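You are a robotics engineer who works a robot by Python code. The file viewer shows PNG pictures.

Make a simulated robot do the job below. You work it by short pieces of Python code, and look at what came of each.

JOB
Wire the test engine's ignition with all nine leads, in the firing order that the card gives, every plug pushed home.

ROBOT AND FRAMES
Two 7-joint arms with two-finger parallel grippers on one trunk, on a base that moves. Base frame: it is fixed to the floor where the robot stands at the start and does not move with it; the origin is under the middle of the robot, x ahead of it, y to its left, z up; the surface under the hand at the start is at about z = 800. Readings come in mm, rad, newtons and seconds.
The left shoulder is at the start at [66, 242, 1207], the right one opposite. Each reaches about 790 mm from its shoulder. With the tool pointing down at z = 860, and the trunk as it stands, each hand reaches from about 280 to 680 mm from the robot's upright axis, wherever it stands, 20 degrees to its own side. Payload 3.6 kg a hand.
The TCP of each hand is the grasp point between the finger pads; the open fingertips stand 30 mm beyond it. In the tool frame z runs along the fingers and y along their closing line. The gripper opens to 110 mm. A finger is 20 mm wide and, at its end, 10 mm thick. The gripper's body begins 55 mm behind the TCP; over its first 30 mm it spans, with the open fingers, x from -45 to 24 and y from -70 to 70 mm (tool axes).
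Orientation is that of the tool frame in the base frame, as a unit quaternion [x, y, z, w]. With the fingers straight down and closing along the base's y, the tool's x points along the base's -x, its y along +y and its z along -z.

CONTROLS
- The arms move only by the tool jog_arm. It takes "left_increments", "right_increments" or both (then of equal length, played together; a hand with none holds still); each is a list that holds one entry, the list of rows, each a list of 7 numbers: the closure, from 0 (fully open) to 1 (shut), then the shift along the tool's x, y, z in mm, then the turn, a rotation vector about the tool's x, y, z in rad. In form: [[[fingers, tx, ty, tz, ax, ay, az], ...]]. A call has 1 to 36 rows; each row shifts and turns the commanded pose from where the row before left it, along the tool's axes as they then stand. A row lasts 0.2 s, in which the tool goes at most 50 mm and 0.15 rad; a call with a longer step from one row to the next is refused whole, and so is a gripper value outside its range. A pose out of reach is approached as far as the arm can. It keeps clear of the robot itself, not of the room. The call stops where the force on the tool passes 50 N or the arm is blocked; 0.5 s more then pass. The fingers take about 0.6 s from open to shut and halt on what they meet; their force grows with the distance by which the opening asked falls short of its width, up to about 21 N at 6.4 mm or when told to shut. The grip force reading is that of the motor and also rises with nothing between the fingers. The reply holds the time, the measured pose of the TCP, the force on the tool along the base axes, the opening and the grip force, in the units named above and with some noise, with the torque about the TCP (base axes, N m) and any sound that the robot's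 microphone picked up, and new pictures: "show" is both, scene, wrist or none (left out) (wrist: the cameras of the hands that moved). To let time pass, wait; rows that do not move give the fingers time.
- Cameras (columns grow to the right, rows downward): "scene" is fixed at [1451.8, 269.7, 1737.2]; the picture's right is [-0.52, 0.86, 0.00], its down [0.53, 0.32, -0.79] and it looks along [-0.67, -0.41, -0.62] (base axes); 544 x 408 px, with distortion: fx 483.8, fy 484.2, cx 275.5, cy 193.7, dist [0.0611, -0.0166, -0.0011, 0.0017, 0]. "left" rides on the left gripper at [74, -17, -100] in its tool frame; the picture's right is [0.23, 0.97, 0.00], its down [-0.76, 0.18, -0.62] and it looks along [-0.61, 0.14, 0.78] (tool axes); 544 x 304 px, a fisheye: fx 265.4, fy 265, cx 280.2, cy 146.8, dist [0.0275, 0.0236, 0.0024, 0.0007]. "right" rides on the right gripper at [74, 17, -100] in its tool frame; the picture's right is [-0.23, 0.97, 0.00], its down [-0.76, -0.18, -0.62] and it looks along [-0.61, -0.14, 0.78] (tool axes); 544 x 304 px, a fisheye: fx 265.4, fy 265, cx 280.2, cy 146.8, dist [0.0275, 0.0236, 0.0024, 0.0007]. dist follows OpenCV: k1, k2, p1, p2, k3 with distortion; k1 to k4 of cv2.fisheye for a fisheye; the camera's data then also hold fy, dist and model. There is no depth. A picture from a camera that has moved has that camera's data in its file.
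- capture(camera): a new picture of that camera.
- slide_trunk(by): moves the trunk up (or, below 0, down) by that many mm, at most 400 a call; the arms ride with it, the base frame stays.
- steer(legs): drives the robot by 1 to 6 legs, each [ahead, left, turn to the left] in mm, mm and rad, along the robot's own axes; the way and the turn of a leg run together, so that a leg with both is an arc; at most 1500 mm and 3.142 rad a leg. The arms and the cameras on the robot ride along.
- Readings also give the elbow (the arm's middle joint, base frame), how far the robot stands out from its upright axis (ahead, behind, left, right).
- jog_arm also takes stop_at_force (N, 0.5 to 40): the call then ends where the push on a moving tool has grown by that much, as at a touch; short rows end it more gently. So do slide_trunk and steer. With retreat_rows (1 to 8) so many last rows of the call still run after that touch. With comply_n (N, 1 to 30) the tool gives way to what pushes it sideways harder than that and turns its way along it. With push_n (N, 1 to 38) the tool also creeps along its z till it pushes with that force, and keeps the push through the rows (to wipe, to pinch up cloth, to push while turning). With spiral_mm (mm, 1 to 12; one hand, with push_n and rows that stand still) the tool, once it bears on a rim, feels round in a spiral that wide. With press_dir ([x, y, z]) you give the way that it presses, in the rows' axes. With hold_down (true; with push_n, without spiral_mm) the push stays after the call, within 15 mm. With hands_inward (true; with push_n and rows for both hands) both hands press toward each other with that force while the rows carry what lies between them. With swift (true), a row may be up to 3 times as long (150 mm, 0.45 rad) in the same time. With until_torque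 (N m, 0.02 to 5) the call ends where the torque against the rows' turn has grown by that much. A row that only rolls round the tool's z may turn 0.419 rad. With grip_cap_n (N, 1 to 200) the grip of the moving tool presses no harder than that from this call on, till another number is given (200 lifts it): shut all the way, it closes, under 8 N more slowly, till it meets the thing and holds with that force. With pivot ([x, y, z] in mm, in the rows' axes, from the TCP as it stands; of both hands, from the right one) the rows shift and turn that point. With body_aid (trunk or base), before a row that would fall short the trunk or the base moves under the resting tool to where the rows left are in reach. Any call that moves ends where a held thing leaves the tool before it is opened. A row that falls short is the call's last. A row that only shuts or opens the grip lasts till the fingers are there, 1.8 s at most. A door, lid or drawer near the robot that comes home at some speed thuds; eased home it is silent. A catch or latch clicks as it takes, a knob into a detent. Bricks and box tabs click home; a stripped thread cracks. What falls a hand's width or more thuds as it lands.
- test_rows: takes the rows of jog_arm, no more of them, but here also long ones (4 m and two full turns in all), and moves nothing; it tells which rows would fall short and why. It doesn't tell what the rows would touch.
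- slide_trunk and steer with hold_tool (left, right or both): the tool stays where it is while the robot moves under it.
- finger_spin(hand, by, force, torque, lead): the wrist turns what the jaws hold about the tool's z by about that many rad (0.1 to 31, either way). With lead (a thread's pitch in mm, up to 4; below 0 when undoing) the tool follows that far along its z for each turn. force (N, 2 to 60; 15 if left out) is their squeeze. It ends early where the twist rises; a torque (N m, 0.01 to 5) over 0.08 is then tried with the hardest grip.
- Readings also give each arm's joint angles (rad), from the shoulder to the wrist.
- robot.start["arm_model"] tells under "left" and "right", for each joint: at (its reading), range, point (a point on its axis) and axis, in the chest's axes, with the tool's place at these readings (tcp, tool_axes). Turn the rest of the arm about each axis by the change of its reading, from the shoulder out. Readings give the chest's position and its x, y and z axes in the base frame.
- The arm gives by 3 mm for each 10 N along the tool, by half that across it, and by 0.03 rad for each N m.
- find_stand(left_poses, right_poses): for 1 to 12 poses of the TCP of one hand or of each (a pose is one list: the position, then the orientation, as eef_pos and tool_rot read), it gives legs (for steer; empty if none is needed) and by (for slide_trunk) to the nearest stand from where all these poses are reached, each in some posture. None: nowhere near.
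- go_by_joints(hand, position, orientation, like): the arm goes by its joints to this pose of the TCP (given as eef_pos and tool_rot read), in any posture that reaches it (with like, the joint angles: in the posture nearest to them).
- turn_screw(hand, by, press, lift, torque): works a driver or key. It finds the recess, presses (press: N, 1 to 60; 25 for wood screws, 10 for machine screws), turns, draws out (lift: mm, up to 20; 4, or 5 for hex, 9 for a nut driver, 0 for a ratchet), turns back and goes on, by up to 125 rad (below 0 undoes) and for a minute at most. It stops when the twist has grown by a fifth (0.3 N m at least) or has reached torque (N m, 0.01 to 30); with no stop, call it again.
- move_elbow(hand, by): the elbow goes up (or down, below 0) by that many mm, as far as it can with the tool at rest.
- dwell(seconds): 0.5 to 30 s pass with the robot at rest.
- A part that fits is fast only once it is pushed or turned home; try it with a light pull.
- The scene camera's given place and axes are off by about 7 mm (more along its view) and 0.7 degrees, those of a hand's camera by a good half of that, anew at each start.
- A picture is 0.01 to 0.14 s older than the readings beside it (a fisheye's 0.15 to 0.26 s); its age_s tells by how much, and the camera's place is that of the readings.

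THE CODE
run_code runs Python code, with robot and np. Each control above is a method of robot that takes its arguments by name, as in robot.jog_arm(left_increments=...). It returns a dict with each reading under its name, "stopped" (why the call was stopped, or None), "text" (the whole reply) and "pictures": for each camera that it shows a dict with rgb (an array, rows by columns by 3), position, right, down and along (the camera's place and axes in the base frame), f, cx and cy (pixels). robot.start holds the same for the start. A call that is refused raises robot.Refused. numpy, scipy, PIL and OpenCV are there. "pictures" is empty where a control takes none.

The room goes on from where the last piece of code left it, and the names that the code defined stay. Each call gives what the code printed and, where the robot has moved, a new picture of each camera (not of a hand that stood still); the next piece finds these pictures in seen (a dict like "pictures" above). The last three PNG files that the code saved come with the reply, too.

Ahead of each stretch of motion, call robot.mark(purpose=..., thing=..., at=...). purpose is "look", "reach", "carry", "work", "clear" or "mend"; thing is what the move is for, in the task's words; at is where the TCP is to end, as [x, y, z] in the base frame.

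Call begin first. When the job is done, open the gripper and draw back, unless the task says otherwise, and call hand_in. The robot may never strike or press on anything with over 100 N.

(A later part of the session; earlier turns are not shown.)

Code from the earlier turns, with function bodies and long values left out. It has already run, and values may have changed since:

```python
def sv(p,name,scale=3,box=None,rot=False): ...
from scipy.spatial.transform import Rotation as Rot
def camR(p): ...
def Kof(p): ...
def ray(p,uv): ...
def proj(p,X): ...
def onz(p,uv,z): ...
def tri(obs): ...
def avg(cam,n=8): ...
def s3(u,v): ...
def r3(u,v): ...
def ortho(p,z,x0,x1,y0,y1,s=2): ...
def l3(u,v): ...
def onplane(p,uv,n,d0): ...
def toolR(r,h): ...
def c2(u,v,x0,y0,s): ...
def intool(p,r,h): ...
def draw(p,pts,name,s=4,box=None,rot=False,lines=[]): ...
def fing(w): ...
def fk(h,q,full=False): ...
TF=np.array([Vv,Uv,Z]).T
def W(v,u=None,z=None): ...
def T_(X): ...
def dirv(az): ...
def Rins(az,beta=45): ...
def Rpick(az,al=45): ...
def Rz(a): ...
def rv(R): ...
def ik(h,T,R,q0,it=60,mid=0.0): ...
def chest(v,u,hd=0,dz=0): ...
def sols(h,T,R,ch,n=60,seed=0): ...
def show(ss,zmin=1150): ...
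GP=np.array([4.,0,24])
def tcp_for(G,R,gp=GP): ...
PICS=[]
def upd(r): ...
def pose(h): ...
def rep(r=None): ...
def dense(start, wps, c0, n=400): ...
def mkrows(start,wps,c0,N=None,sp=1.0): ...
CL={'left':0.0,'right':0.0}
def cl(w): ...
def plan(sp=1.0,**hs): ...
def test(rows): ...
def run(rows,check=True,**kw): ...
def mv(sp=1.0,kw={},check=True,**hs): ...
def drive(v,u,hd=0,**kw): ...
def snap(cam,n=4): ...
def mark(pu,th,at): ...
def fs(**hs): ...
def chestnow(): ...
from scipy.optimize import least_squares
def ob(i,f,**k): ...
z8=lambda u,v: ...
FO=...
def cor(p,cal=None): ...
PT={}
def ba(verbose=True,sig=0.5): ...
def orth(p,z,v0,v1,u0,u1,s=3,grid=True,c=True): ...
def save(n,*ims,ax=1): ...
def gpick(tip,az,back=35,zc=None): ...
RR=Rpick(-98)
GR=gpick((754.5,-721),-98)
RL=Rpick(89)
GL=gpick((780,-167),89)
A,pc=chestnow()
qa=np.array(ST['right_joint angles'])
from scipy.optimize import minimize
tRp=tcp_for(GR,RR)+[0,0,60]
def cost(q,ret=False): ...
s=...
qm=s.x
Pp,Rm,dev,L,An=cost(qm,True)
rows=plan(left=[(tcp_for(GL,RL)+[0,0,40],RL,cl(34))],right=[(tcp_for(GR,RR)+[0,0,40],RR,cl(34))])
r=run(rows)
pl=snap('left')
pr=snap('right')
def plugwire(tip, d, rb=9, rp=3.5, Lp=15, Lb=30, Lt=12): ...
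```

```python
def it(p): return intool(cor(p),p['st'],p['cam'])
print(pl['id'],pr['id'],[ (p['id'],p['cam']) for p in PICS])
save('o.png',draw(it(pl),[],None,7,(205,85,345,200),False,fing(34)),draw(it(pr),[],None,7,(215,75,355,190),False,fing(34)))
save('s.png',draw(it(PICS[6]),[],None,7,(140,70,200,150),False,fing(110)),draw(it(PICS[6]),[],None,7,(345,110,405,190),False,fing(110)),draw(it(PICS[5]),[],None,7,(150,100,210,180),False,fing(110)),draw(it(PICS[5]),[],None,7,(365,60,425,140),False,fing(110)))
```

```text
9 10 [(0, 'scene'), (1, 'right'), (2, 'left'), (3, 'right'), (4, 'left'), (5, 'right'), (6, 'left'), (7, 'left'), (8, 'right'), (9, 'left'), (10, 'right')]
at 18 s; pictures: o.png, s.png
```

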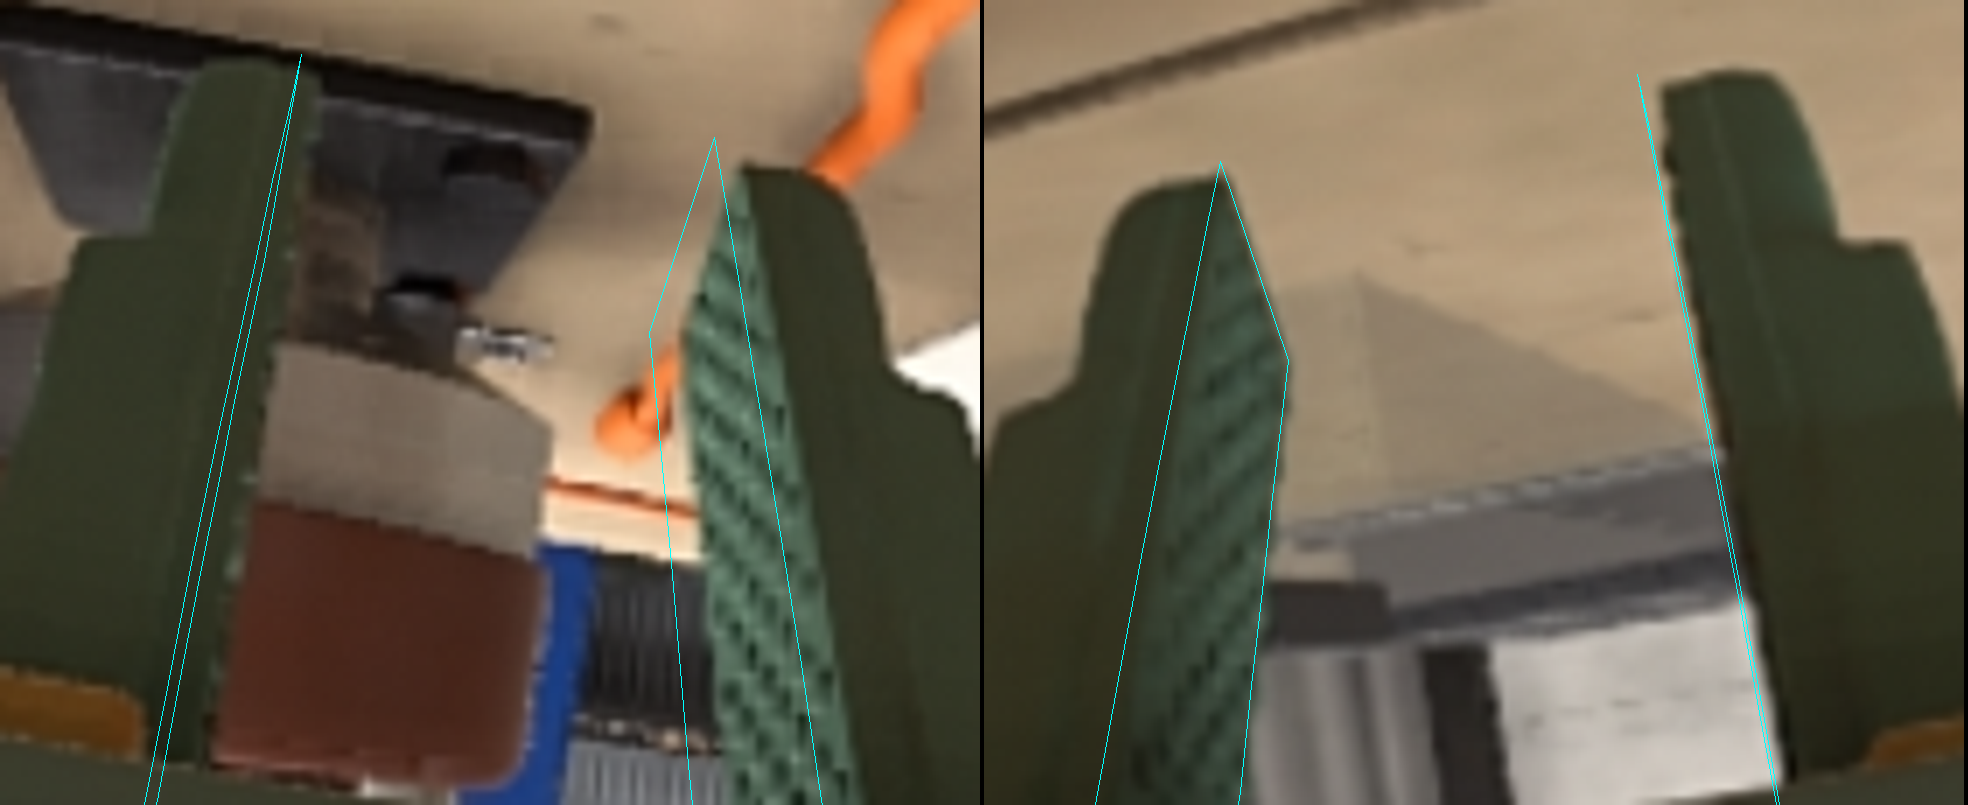

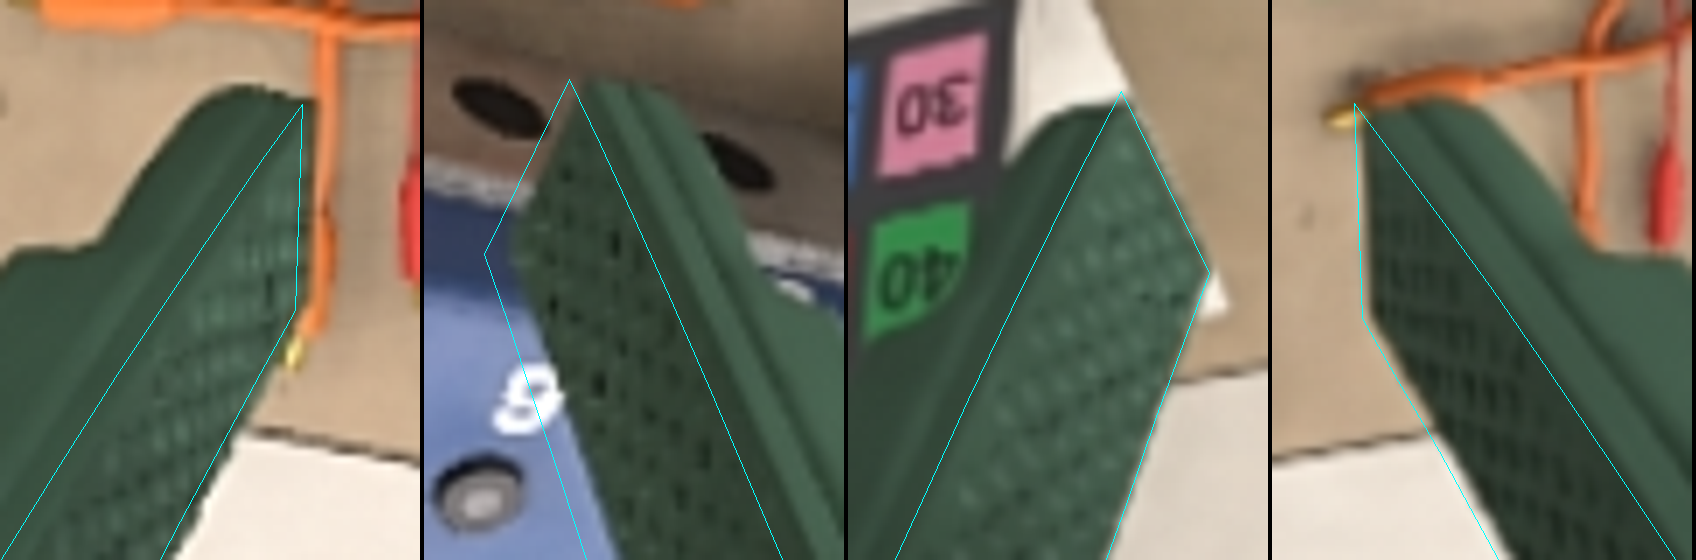

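```python
px,pz=9.3,29.7
FO[:]=[(9,(px,-17,pz),c2(320,76,205,85,7)),(9,(px,17,pz),c2(742,163,205,85,7)),(9,(-px,17,pz),c2(683,330,205,85,7)),
(10,(px,-16.8,pz),c2(242,174,215,75,7)),(10,(-px,-16.8,pz),c2(306,358,215,75,7)),(10,(px,16.8,pz),c2(676,90,215,75,7)),
(6,(px,-55,pz),c2(316,98,140,70,7)),(6,(-px,-55,pz),c2(306,300,140,70,7)),(6,(px,55,pz),c2(161,82,345,110,7)),(6,(-px,55,pz),c2(86,238,345,110,7)),
(5,(px,-55,pz),c2(276,103,150,100,7)),(5,(-px,-55,pz),c2(360,268,150,100,7)),(5,(px,55,pz),c2(91,112,365,60,7)),(5,(-px,55,pz),c2(99,312,365,60,7))]
ob(7,l3,cardbr=(353,853),blueL=(158,807),O3L=(473,862),dbA=(742,771),dbB=(978,818))
ob(6,l3,dbA=(331,668),dbB=(381,574))
ba()
draw(cor(PICS[8]),[PT[k] for k in['O5n','redn','blueR','O3R','O2R']],'r.png',6,(160,0,420,110))
save('o.png',draw(cor(pl),[],None,5,(190,0,350,150),True,plugwire(GL+dirv(89)*35,dirv(89))),draw(cor(pr),[],None,5,(210,0,370,150),True,plugwire(GR+dirv(-98)*35,dirv(-98))))
for i,Xt,uv in FO: print(i,proj(it(PICS[i]),Xt)-uv,end='; ')
```

```text
{'scene': array([ 2.3,  1.4, -5.7, -4.4, -2.9,  1.4]), 'left': array([-0.8, -2.4, -5.2,  4.6,  7.6,  3.7]), 'right': array([-3.6,  0.7, -1.5, -5.1,  9.8,  1.6])}
0 rms 0.22 []
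1 rms 0.32 []
2 rms 0.2 []
3 rms 0.3 [('coilc', array([1.3, 0.1]))]
4 rms 0.29 []
5 rms 0.17 []
6 rms 0.33 [('coilc', array([-1.2, -0.1]))]
7 rms 0.26 []
9 [ 0.4 -1.9]; 9 [-1.2 -2.4]; 9 [-1.6 -0.4]; 10 [ 0.7 -0.4]; 10 [ 0.4 -0.2]; 10 [-2.3 -0.7]; 6 [0.6 2. ]; 6 [0.9 0.6]; 6 [-0.2  0.6]; 6 [-1.   1.5]; 5 [ 0.3 -0.2]; 5 [0.1 0.5]; 5 [-0.1  0.3]; 5 [-0.4  0.3];
at 18 s; pictures: r.png, o.png
```

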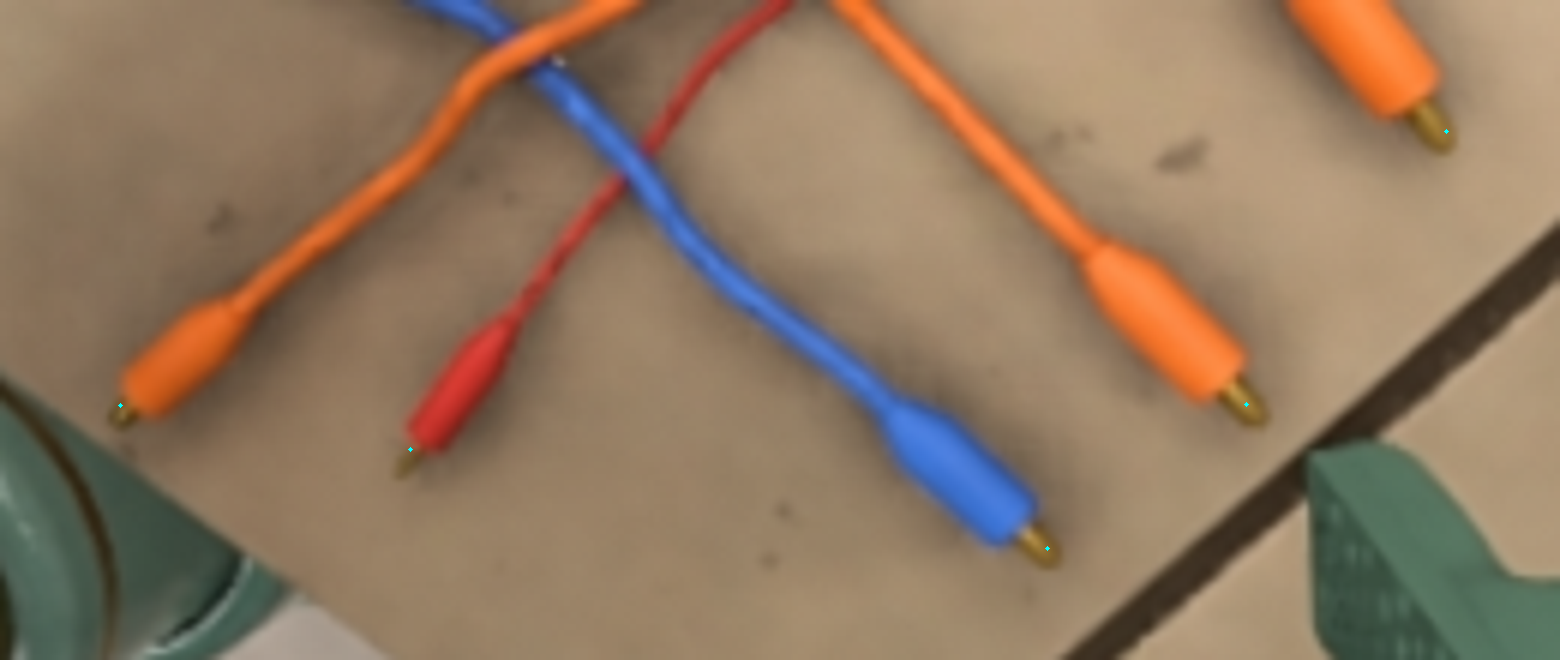

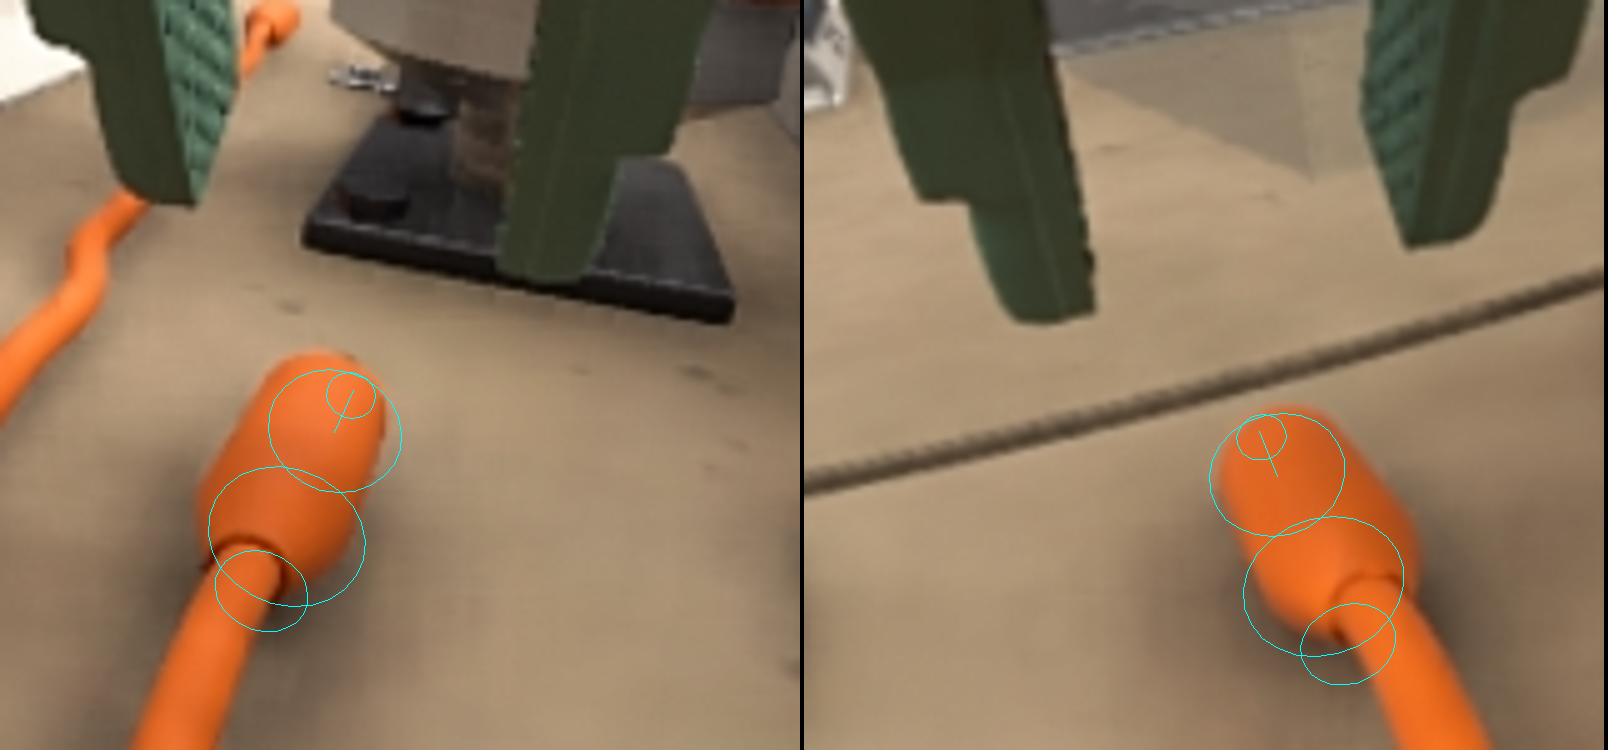

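```python
ZT=800.0
GL=gpick((778.8,-167),89);GR=gpick((753.7,-722),-98)
mark('reach','orange lead',tcp_for(GL,RL))
r=mv(0.6,left=[(tcp_for(GL,RL)+[0,0,5],RL,cl(34))],right=[(tcp_for(GR,RR)+[0,0,5],RR,cl(34))]);rep(r)
def line(h,d,n,c=None):
    R=pose(h)[1];return [[CL[h] if c is None else c]+list(map(float,R.T@np.array(d)/n))+[0,0,0] for i in range(n)]
r=run({h:line(h,[0,0,-10],10) for h in('left','right')},stop_at_force=3);rep(r)
def lowz(h):
    t,R=pose(h);return min((t+R@[10,y,30])[2] for y in(-20,20))
print(lowz('left'),lowz('right'))
```

```text
l tcp [ 777.8 -216.4  834.6] F [ 0.3  1.1 -1. ] open 34.1 gf 0.1 el [ 648.4 -195.  1176.7] q [1.35, 0.04, -2.35, 1.04, -2.34, 1.75, -0.91]
r tcp [ 760.4 -674.1  833.4] F [-0.2 -0.  -0.8] open 33.6 gf 0.1 el [ 655.2 -695.9 1181.8] q [1.35, 0.14, -2.33, 1.1, -2.31, 1.79, -0.81]
base [ 313.  -437.4] 0.93 chest [ 338.7 -434.6 1289.9] t 18.8
  > left joints allow a turn about the tool's z of: [2.094, -4.014]
  > right joints allow a turn about the tool's z of: [4.014, -2.269]
STOPPED: stopped in row 6 (right hand): the force on the tool changed by as much as was asked; the commanded pose now lies on the row's line, as far along as the tool got
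l tcp [ 777.5 -215.8  831.5] F [ 0.4  0.6 -0.4] open 34.1 gf 0.0 el [ 649.4 -197.3 1176.6] q [1.34, 0.04, -2.36, 1.02, -2.34, 1.74, -0.91]
r tcp [ 762.  -674.3  828.9] F [-1.  -0.7  2.5] open 33.8 gf 0.3 el [ 652.3 -692.9 1175.4] q [1.34, 0.14, -2.33, 1.07, -2.31, 1.78, -0.82]
base [ 312.9 -437.4] 0.93 chest [ 338.6 -434.7 1289.8] t 20.6
  > left joints allow a turn about the tool's z of: [2.094, -4.014]
  > right joints allow a turn about the tool's z of: [4.014, -2.269]
  > stopped in row 6 (right hand): the force on the tool changed by as much as was asked; the commanded pose now lies on the row's line, as far along as the tool got
803.1476275394944 800.5866889187984
at 21 s; pictures: scene, right, left
```

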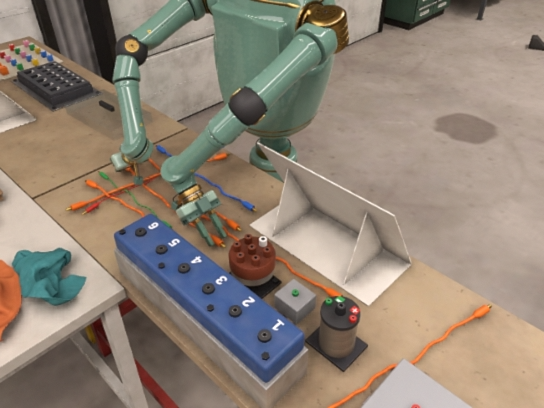

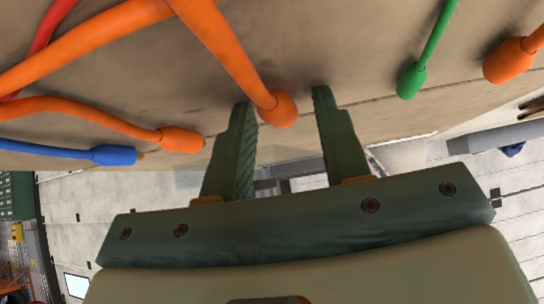

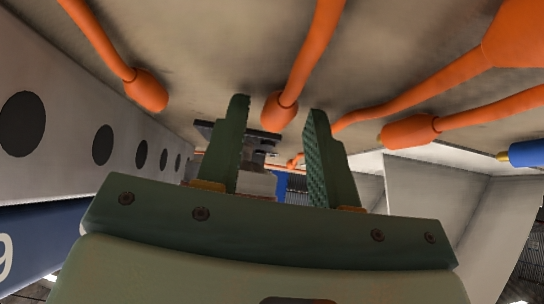

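```python
rows={'left':line('left',[0,0,-2],1)+line('left',[0,0,0],3,1.0),'right':line('right',[0,0,0.5],1)+line('right',[0,0,0],3,1.0)}
r=run(rows);rep(r);print(lowz('left'),lowz('right'))
pl=snap('left');pr=snap('right')
DT=np.array([-np.sqrt(.5),0,np.sqrt(.5)])
save('o.png',draw(it(pl),[],None,7,(220,50,340,170),True,plugwire(GP+DT*35,DT)),draw(it(pr),[],None,7,(220,50,340,170),True,plugwire(GP+DT*35,DT)))
```

```text
l tcp [ 778.3 -216.4  828.6] F [0.6 0.5 0.5] open 16.6 gf 21.3 el [ 645.9 -197.3 1174.4] q [1.33, 0.04, -2.36, 1.01, -2.34, 1.74, -0.91]
r tcp [ 761.7 -673.9  828.8] F [ 0.3 -0.1  0.4] open 16.6 gf 21.2 el [ 656.6 -691.6 1175.1] q [1.34, 0.13, -2.33, 1.07, -2.3, 1.78, -0.82]
base [ 313.  -437.4] 0.93 chest [ 338.8 -434.6 1289.8] t 21.7
  > left joints allow a turn about the tool's z of: [2.094, -4.014]
  > right joints allow a turn about the tool's z of: [4.014, -2.269]
800.2764378990004 800.4866889187983
at 22 s; pictures: scene, right, left, o.png
```

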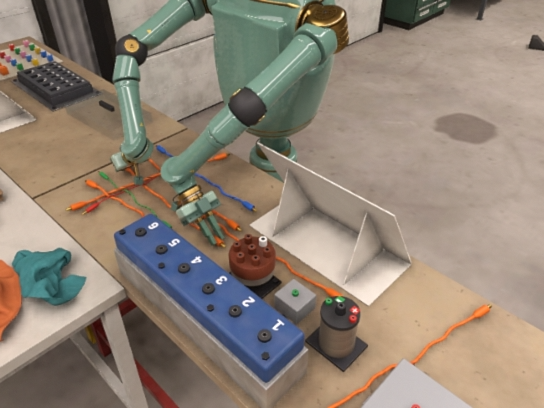

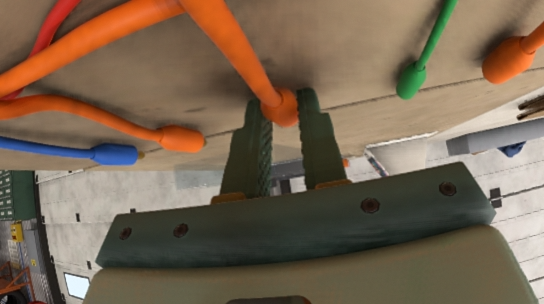

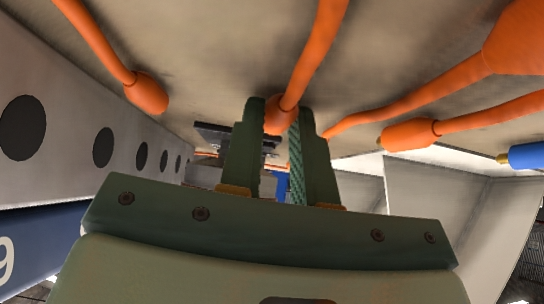

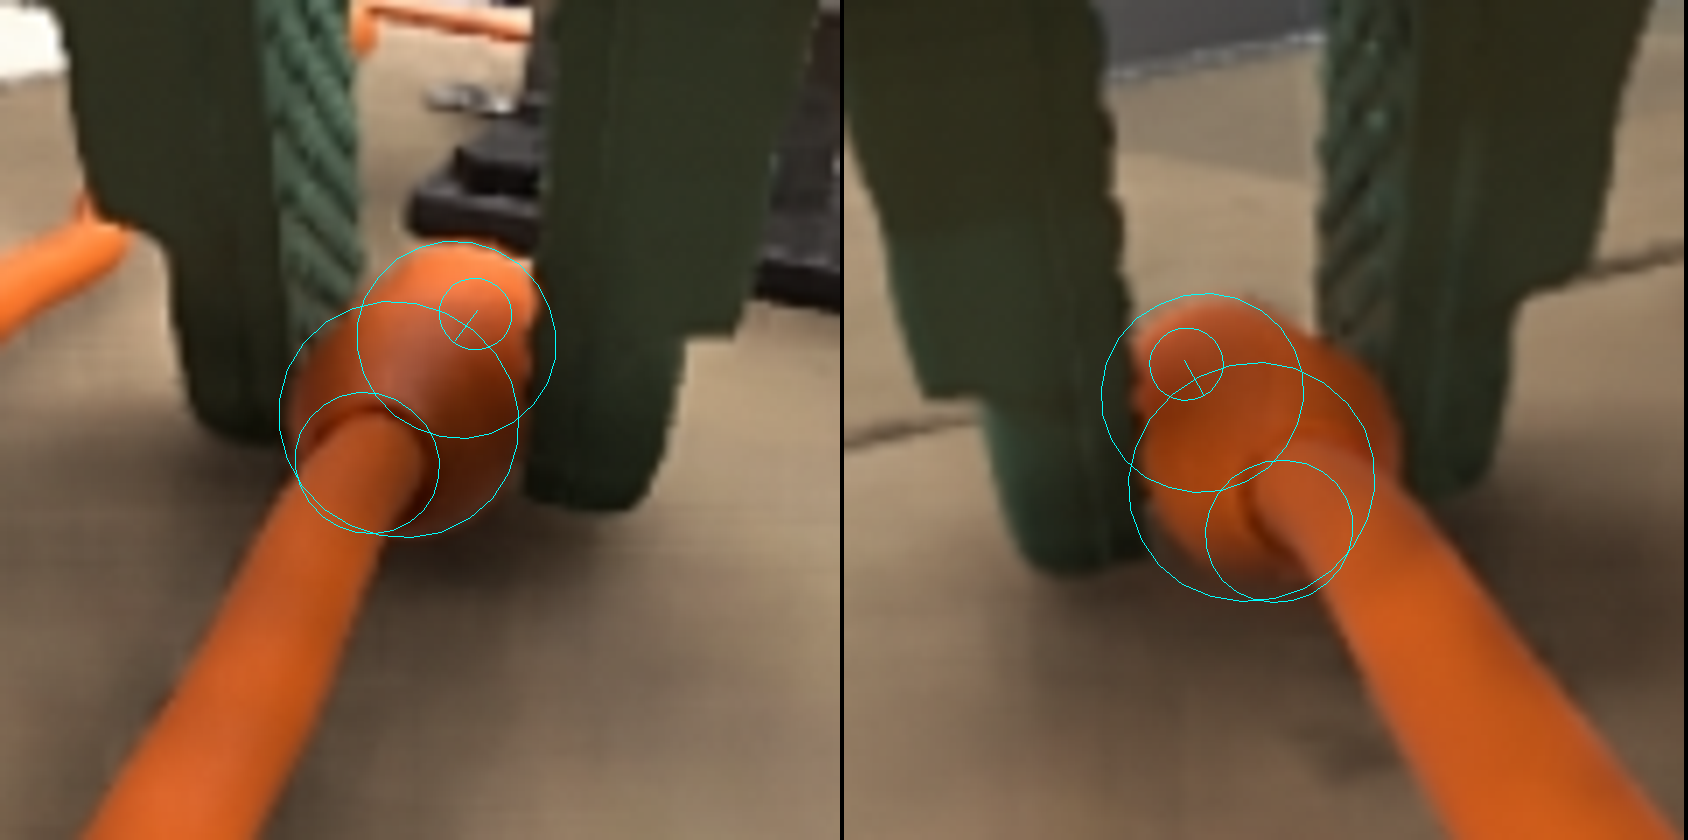

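```python
def wp(G,az,beta,c,gp=None):
    R=Rins(az,beta);return (W(G)-R@(GP if gp is None else gp),R,c)
def grip(h): t,R=pose(h);return T_(t+R@GP)
def azb(h):
    R=TF.T@pose(h)[1];d=np.cross([0,0,1.],R[:,1])*-1;d=d/np.linalg.norm(d)
    if d@R[:,0]*-R[2,2]+d@R[:,2]*R[2,0]<0: d=-d
    return np.degrees(np.arctan2(d[1],d[0])),np.degrees(np.arctan2(d@R[:,2],-R[2,2]))
print(grip('left'),azb('left'),grip('right'),azb('right'))
rows=plan(left=[wp((779,-214,850),-91,-38,1),wp((785,-255,950),-88,0,1),wp((835,-305,1050),-70,45,1)],
          right=[wp((759,-675,850),82,-38,1),wp((780,-635,950),78,0,1),wp((900,-560,1060),60,45,1)])
print(len(rows['left']),test(rows))
mark('carry','orange lead',wp((835,-305,1050),-70,45,1)[0])
r=run(rows);rep(r)
pl=snap('left');pr=snap('right');ps=snap('scene');sv(ps,'s.png',4,(60,20,360,300))
```

```text
[ 778.4 -202.3  808.8] (np.float64(-90.71033539569443), np.float64(-44.84492729267293)) [ 759.7 -687.8  809. ] (np.float64(81.8204009146633), np.float64(-44.906985636933406))
14 every row is in reach
l tcp [ 826.1 -285.9 1064.3] F [-0.1  0.6 -0.8] open 16.6 gf 20.6 el [ 565.4   31.  1225. ] q [1.33, 0.87, -1.43, 1.72, -1.63, 0.93, -0.82]
r tcp [ 887.6 -576.7 1073.7] F [-0.6  0.7 -0.7] open 16.3 gf 21.2 el [ 596.5 -875.8 1229.8] q [1.37, 0.8, -1.43, 1.58, -1.73, 0.9, -0.62]
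base [ 312.9 -437.4] 0.93 chest [ 338.8 -434.5 1289.8] t 25.7
  > left joints allow a turn about the tool's z of: [2.094, -3.84]
  > right joints allow a turn about the tool's z of: [3.665, -2.269]
at 26 s; pictures: scene, right, left, s.png
```

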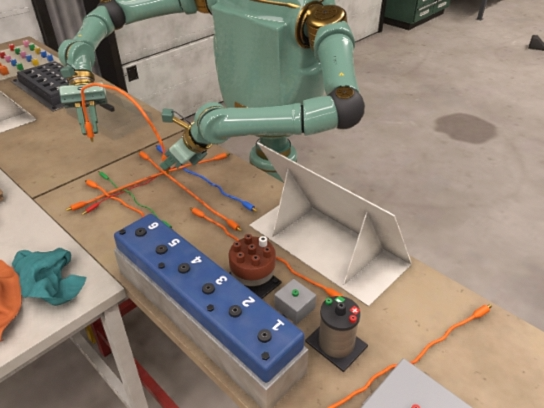

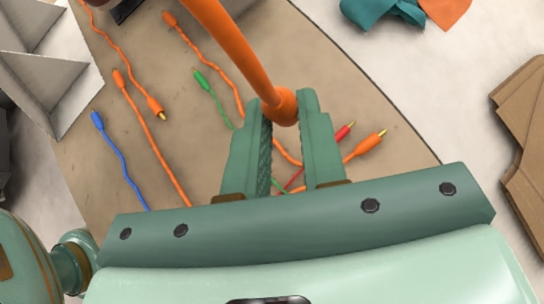

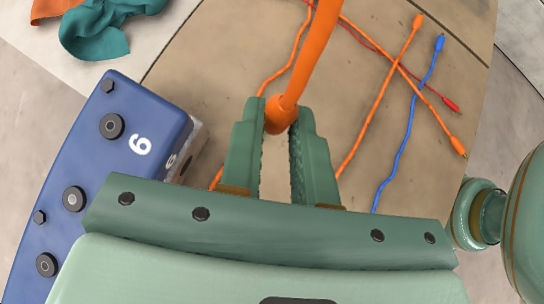

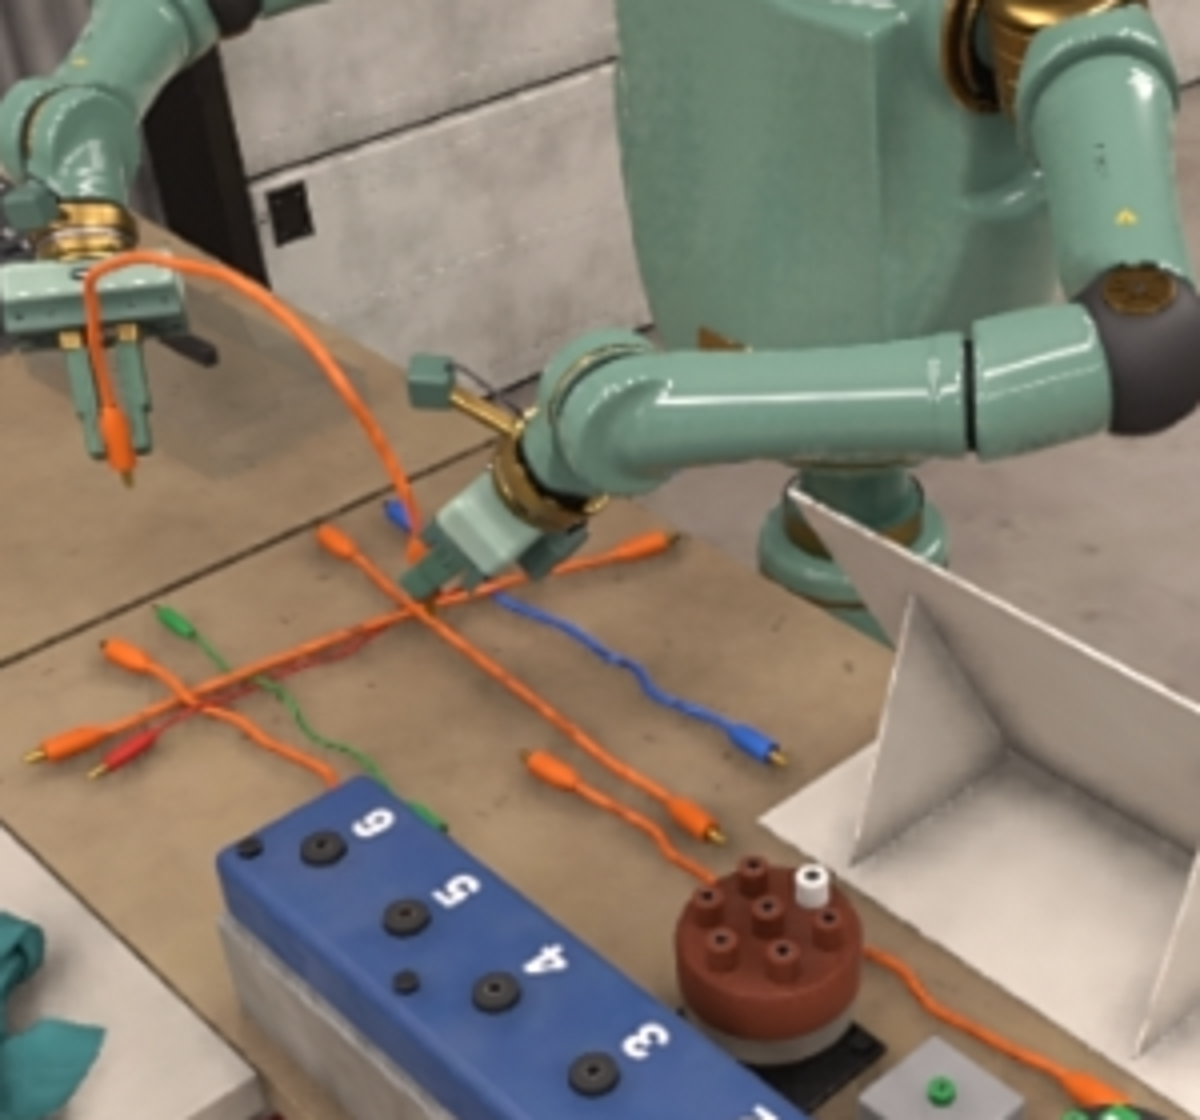

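```python
SK={k:T_(PT[k]) for k in['T1','T2','T3','T4','T5','T6','TC','C1','C2','C3','C6','coilc','coilgreen','coilred','mod','supply']}
SK['C4']=SK['C3']+(SK['C6']-SK['C3'])/3;SK['C5']=SK['C3']+(SK['C6']-SK['C3'])*2/3
for k in SK: print(k,SK[k],end='; ')
def arch(a,b,L=445,top=42,n=40):
    a=a+[0,0,top];b=b+[0,0,top];dx=np.linalg.norm((b-a)[:2]);dz=b[2]-a[2];ds=L/n
    def xy(th): return np.c_[np.r_[0,np.cumsum(np.cos(th))],np.r_[0,np.cumsum(np.sin(th))]]*ds
    f=lambda th:np.r_[np.diff(np.r_[np.pi/2,th,-np.pi/2]),(xy(th)[-1]-[dx,dz])*0.3]
    th=least_squares(f,np.linspace(np.pi/2,-np.pi/2,n)).x;q=xy(th);e=np.r_[(b-a)[:2]/dx,0]
    return a+np.outer(q[:,0],e)+np.outer(q[:,1],[0,0,1])
LEADS={'1':('T1','C1',445),'5':('T2','C5',445),'3':('T3','C3',445),'6':('T4','C6',445),'2':('T5','C2',445),'4':('T6','C4',445),'b':('TC','coilc',410),'g':('mod','coilgreen',310),'r':('coilred','supply',365)}
ARC={k:arch(SK[a],SK[b],L) for k,(a,b,L) in LEADS.items()}
def sdbox(P,lo,hi):
    c=(np.array(lo)+hi)/2;h=(np.array(hi)-lo)/2;q=np.abs(P-c)-h
    return np.linalg.norm(np.maximum(q,0),axis=1)+np.minimum(q.max(1),0)
def sdcap(P,a,b,r):
    a=np.array(a,float);d=np.array(b)-a;t=np.clip((P-a)@d/(d@d),0,1);return np.linalg.norm(P-a-np.outer(t,d),axis=1)-r
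def sdhand(P,h,w=17):
    sy=-17 if h=='left' else 17
    return np.min([sdbox(P,[-10,-w/2-10,0],[10,w/2+10,30]),sdbox(P,[-10,-w/2-15,-55],[10,w/2+15,5]),sdbox(P,[-24,-64,-105],[24,64,-55]),sdbox(P,[-45,-18,-100],[0,18,-58]),sdcap(P,[0,0,-120],[0,0,-190],42),sdcap(P,[74,sy,-108],[20,0,-130],8),sdcap(P,[80,sy,-108],[81,sy,-109],17)],0)
def pen(h,s,az,k):
    R=TF.T@Rins(az);t=SK[s]+[0,0,20]-R@GP;a,b,_=LEADS[k]
    cab=ARC[k];pl_=np.array([SK[x]+[0,0,z] for x in(a,b) for z in(8,16,24,32)])
    hard=np.maximum(0,8.5+1.5-sdhand((pl_-t)@R,h,22)).max()
    hgt=np.minimum(np.arange(len(cab)),np.arange(len(cab))[::-1])*11+10   # lever from the nearest plug
    best=[]
    for ap in([0,0,1.],-R[:,2]):
        m=0
        for d in(0,25,50,80,110,150):
            off=np.array([0,0,min(d,25)])+np.array(ap)*max(0,d-25)
            m=max(m,(np.maximum(0,3.5+3-sdhand((cab-t-off)@R,h))/hgt).max())
        best.append(m)
    return hard*2+min(best)*10
AZ={'left':list(range(-105,31,15)),'right':list(range(-30,106,15))}
PEN={(h,s,az,k):pen(h,s,az,k) for h in AZ for j,(a,b,_) in LEADS.items() for s in(a,b) for az in AZ[h] for k in LEADS if k!=j}
def wrap(a): return (a+180)%360-180
def leadcost(j,done):
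    a,b,_=LEADS[j];best=(1e9,)
    for sl,sr in((a,b),(b,a)):
        d=SK[sr]-SK[sl];dr=np.degrees(np.arctan2(d[1],d[0]));dv=wrap(dr+90)
        cL={az:sum(PEN['left',sl,az,k] for k in done) for az in AZ['left'] if not(sl[0]=='C' and abs(az)>80)}
        cR={az:sum(PEN['right',sr,az,k] for k in done) for az in AZ['right'] if not(sr[0]=='C' and abs(az)>80)}
        for al in cL:
            for ar in cR:
                tw=(al+90-dv)+(ar-90-dv)
                c=cL[al]+cR[ar]+(tw/100)**2+0.5*((al+55)/60)**2+0.5*((ar-55)/60)**2+3*max(0,abs(dv)-80)/30
                if c<best[0]: best=(round(c,1),'L',sl,al,round(cL[al],1),'R',sr,ar,round(cR[ar],1),'tw',round(tw))
    return best
import itertools,functools
LC=functools.lru_cache(None)(leadcost)
res=[]
for o in itertools.permutations('123456b'):
    if o.index('b')<4: continue
    res.append((sum(LC(j,frozenset(o[:i]))[0] for i,j in enumerate(o)),o))
res.sort();print()
for c,o in res[:8]: print(round(c,1),''.join(o))
for c,o in (res[0],res[1],res[3]):
    print(o)
    for i,j in enumerate(o): print('  ',j,*LC(j,frozenset(o[:i])))
```

```text
T1 [764.9 -29.8 919.4]; T2 [784.1   3.2 920. ]; T3 [822.3   2.5 920.1]; T4 [840.5 -29.9 919.4]; T5 [822.2 -62.3 919.8]; T6 [784.6 -63.2 919. ]; TC [803.5 -30.  920.3]; C1 [970.4 181.7 948.3]; C2 [970.   97.  947.2]; C3 [970.   12.2 947.5]; C6 [ 969.5 -242.3  947. ]; coilc [803.8 238.5 936.6]; coilgreen [803.3 206.9 923.5]; coilred [803.7 271.  924.1]; mod [793.6 104.3 858.9]; supply [860.7 454.3 897.3]; C4 [969.8 -72.6 947.3]; C5 [ 969.7 -157.5  947.2]; 
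8.6 4632b15
8.6 4632b51
9.3 6432b15
9.3 6324b15
9.3 6324b51
9.3 6432b51
9.4 3562b14
9.4 3562b41
('4', '6', '3', '2', 'b', '1', '5')
   4 2.2 L T6 15 0 R C4 75 0 tw -84
   6 0.2 L T4 -30 0.0 R C6 75 0.0 tw -18
   3 2.0 L C3 -75 0.0 R T3 -15 0.0 tw 82
   2 0.8 L C2 -75 0.0 R T5 75 0.0 tw 86
   b 1.0 L coilc -15 0.0 R TC -15 0.0 tw -30
   1 0.3 L C1 -75 0.0 R T1 30 0.0 tw 43
   5 2.1 L T2 -15 0.0 R C5 30 1.1 tw -83
('4', '6', '3', '2', 'b', '5', '1')
   4 2.2 L T6 15 0 R C4 75 0 tw -84
   6 0.2 L T4 -30 0.0 R C6 75 0.0 tw -18
   3 2.0 L C3 -75 0.0 R T3 -15 0.0 tw 82
   2 0.8 L C2 -75 0.0 R T5 75 0.0 tw 86
   b 1.0 L coilc -15 0.0 R TC -15 0.0 tw -30
   5 2.1 L T2 -15 0.0 R C5 30 1.1 tw -83
   1 0.3 L C1 -75 0.0 R T1 30 0.0 tw 43
('6', '3', '2', '4', 'b', '1', '5')
   6 0.2 L T4 -30 0 R C6 75 0 tw -18
   3 2.0 L C3 -75 0.0 R T3 -15 0.0 tw 82
   2 0.3 L C2 -75 0.0 R T5 15 0.0 tw 26
   4 3.4 L T6 30 0.0 R C4 45 0.6 tw -99
   b 1.0 L coilc -15 0.0 R TC -15 0.0 tw -30
   1 0.3 L C1 -75 0.0 R T1 30 0.0 tw 43
   5 2.1 L T2 -15 0.0 R C5 30 1.1 tw -83
at 26 s; pictures: none, as the robot has not moved
```

```python
for o in ['6432gb15r','6432gbr15','6432gbr51','6324gbr15','6432bgr15']:
    print(o)
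    for i,j in enumerate(o): print('  ',j,*LC(j,frozenset(o[:i])))
mark('carry','orange lead',pose('left')[0]+W(20,297,0))
r=drive(333,-140,0);rep(r)
pl=snap('left');pr=snap('right');print(pl['id'],pr['id'])
draw(cor(pl),[W(x) for x in SK.values()],'l.png',3);draw(cor(pr),[W(x) for x in SK.values()],'r.png',3)
```

```text
6432gb15r
   6 0.2 L T4 -30 0 R C6 75 0 tw -18
   4 2.9 L C4 -75 0.0 R T6 -15 0.0 tw 96
   3 2.0 L C3 -75 0.0 R T3 -15 0.0 tw 82
   2 0.8 L C2 -75 0.0 R T5 75 0.0 tw 86
   g 0.0 L coilgreen -60 0.0 R mod 45 0.0 tw -4
   b 1.1 L coilc -45 0.0 R TC -15 0.0 tw -60
   1 0.3 L C1 -75 0.0 R T1 30 0.0 tw 43
   5 2.1 L T2 -15 0.0 R C5 30 1.1 tw -83
   r 0.4 L supply -45 0.0 R coilred 0 0.0 tw -10
6432gbr15
   6 0.2 L T4 -30 0 R C6 75 0 tw -18
   4 2.9 L C4 -75 0.0 R T6 -15 0.0 tw 96
   3 2.0 L C3 -75 0.0 R T3 -15 0.0 tw 82
   2 0.8 L C2 -75 0.0 R T5 75 0.0 tw 86
   g 0.0 L coilgreen -60 0.0 R mod 45 0.0 tw -4
   b 1.1 L coilc -45 0.0 R TC -15 0.0 tw -60
   r 0.4 L supply -45 0.0 R coilred 0 0.0 tw -10
   1 0.3 L C1 -75 0.0 R T1 30 0.0 tw 43
   5 2.1 L T2 -15 0.0 R C5 30 1.1 tw -83
6432gbr51
   6 0.2 L T4 -30 0 R C6 75 0 tw -18
   4 2.9 L C4 -75 0.0 R T6 -15 0.0 tw 96
   3 2.0 L C3 -75 0.0 R T3 -15 0.0 tw 82
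   2 0.8 L C2 -75 0.0 R T5 75 0.0 tw 86
   g 0.0 L coilgreen -60 0.0 R mod 45 0.0 tw -4
   b 1.1 L coilc -45 0.0 R TC -15 0.0 tw -60
   r 0.4 L supply -45 0.0 R coilred 0 0.0 tw -10
   5 2.1 L T2 -15 0.0 R C5 30 1.1 tw -83
   1 0.3 L C1 -75 0.0 R T1 30 0.0 tw 43
6324gbr15
   6 0.2 L T4 -30 0 R C6 75 0 tw -18
   3 2.0 L C3 -75 0.0 R T3 -15 0.0 tw 82
   2 0.3 L C2 -75 0.0 R T5 15 0.0 tw 26
   4 3.4 L T6 30 0.0 R C4 45 0.6 tw -99
   g 0.0 L coilgreen -60 0.0 R mod 45 0.0 tw -4
   b 1.1 L coilc -45 0.0 R TC -15 0.0 tw -60
   r 0.4 L supply -45 0.0 R coilred 0 0.0 tw -10
   1 0.3 L C1 -75 0.0 R T1 30 0.0 tw 43
   5 2.1 L T2 -15 0.0 R C5 30 1.1 tw -83
6432bgr15
   6 0.2 L T4 -30 0 R C6 75 0 tw -18
   4 2.9 L C4 -75 0.0 R T6 -15 0.0 tw 96
   3 2.0 L C3 -75 0.0 R T3 -15 0.0 tw 82
   2 0.8 L C2 -75 0.0 R T5 75 0.0 tw 86
   b 1.0 L coilc -15 0.0 R TC -15 0.0 tw -30
   g 0.7 L coilgreen 0 0.0 R mod 30 0.0 tw 41
   r 0.4 L supply -45 0.0 R coilred 0 0.0 tw -10
   1 0.3 L C1 -75 0.0 R T1 30 0.0 tw 43
   5 2.1 L T2 -15 0.0 R C5 30 1.1 tw -83
l tcp [ 851.    -6.  1065.7] F [ 0.   0.4 -0.2] open 16.6 gf 21.2 el [ 602.5  320.7 1225.1] q [1.33, 0.87, -1.43, 1.72, -1.63, 0.93, -0.82]
r tcp [ 905.3 -295.5 1074.4] F [-0.2 -0.3 -1.8] open 16.3 gf 21.0 el [ 608.5 -589.7 1227.1] q [1.37, 0.8, -1.43, 1.58, -1.73, 0.9, -0.62]
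base [ 332.  -139.7] -0.51 chest [ 361.4 -142.9 1289.3] t 28.0
16 17
at 28 s; pictures: scene, right, left, l.png, r.png
```

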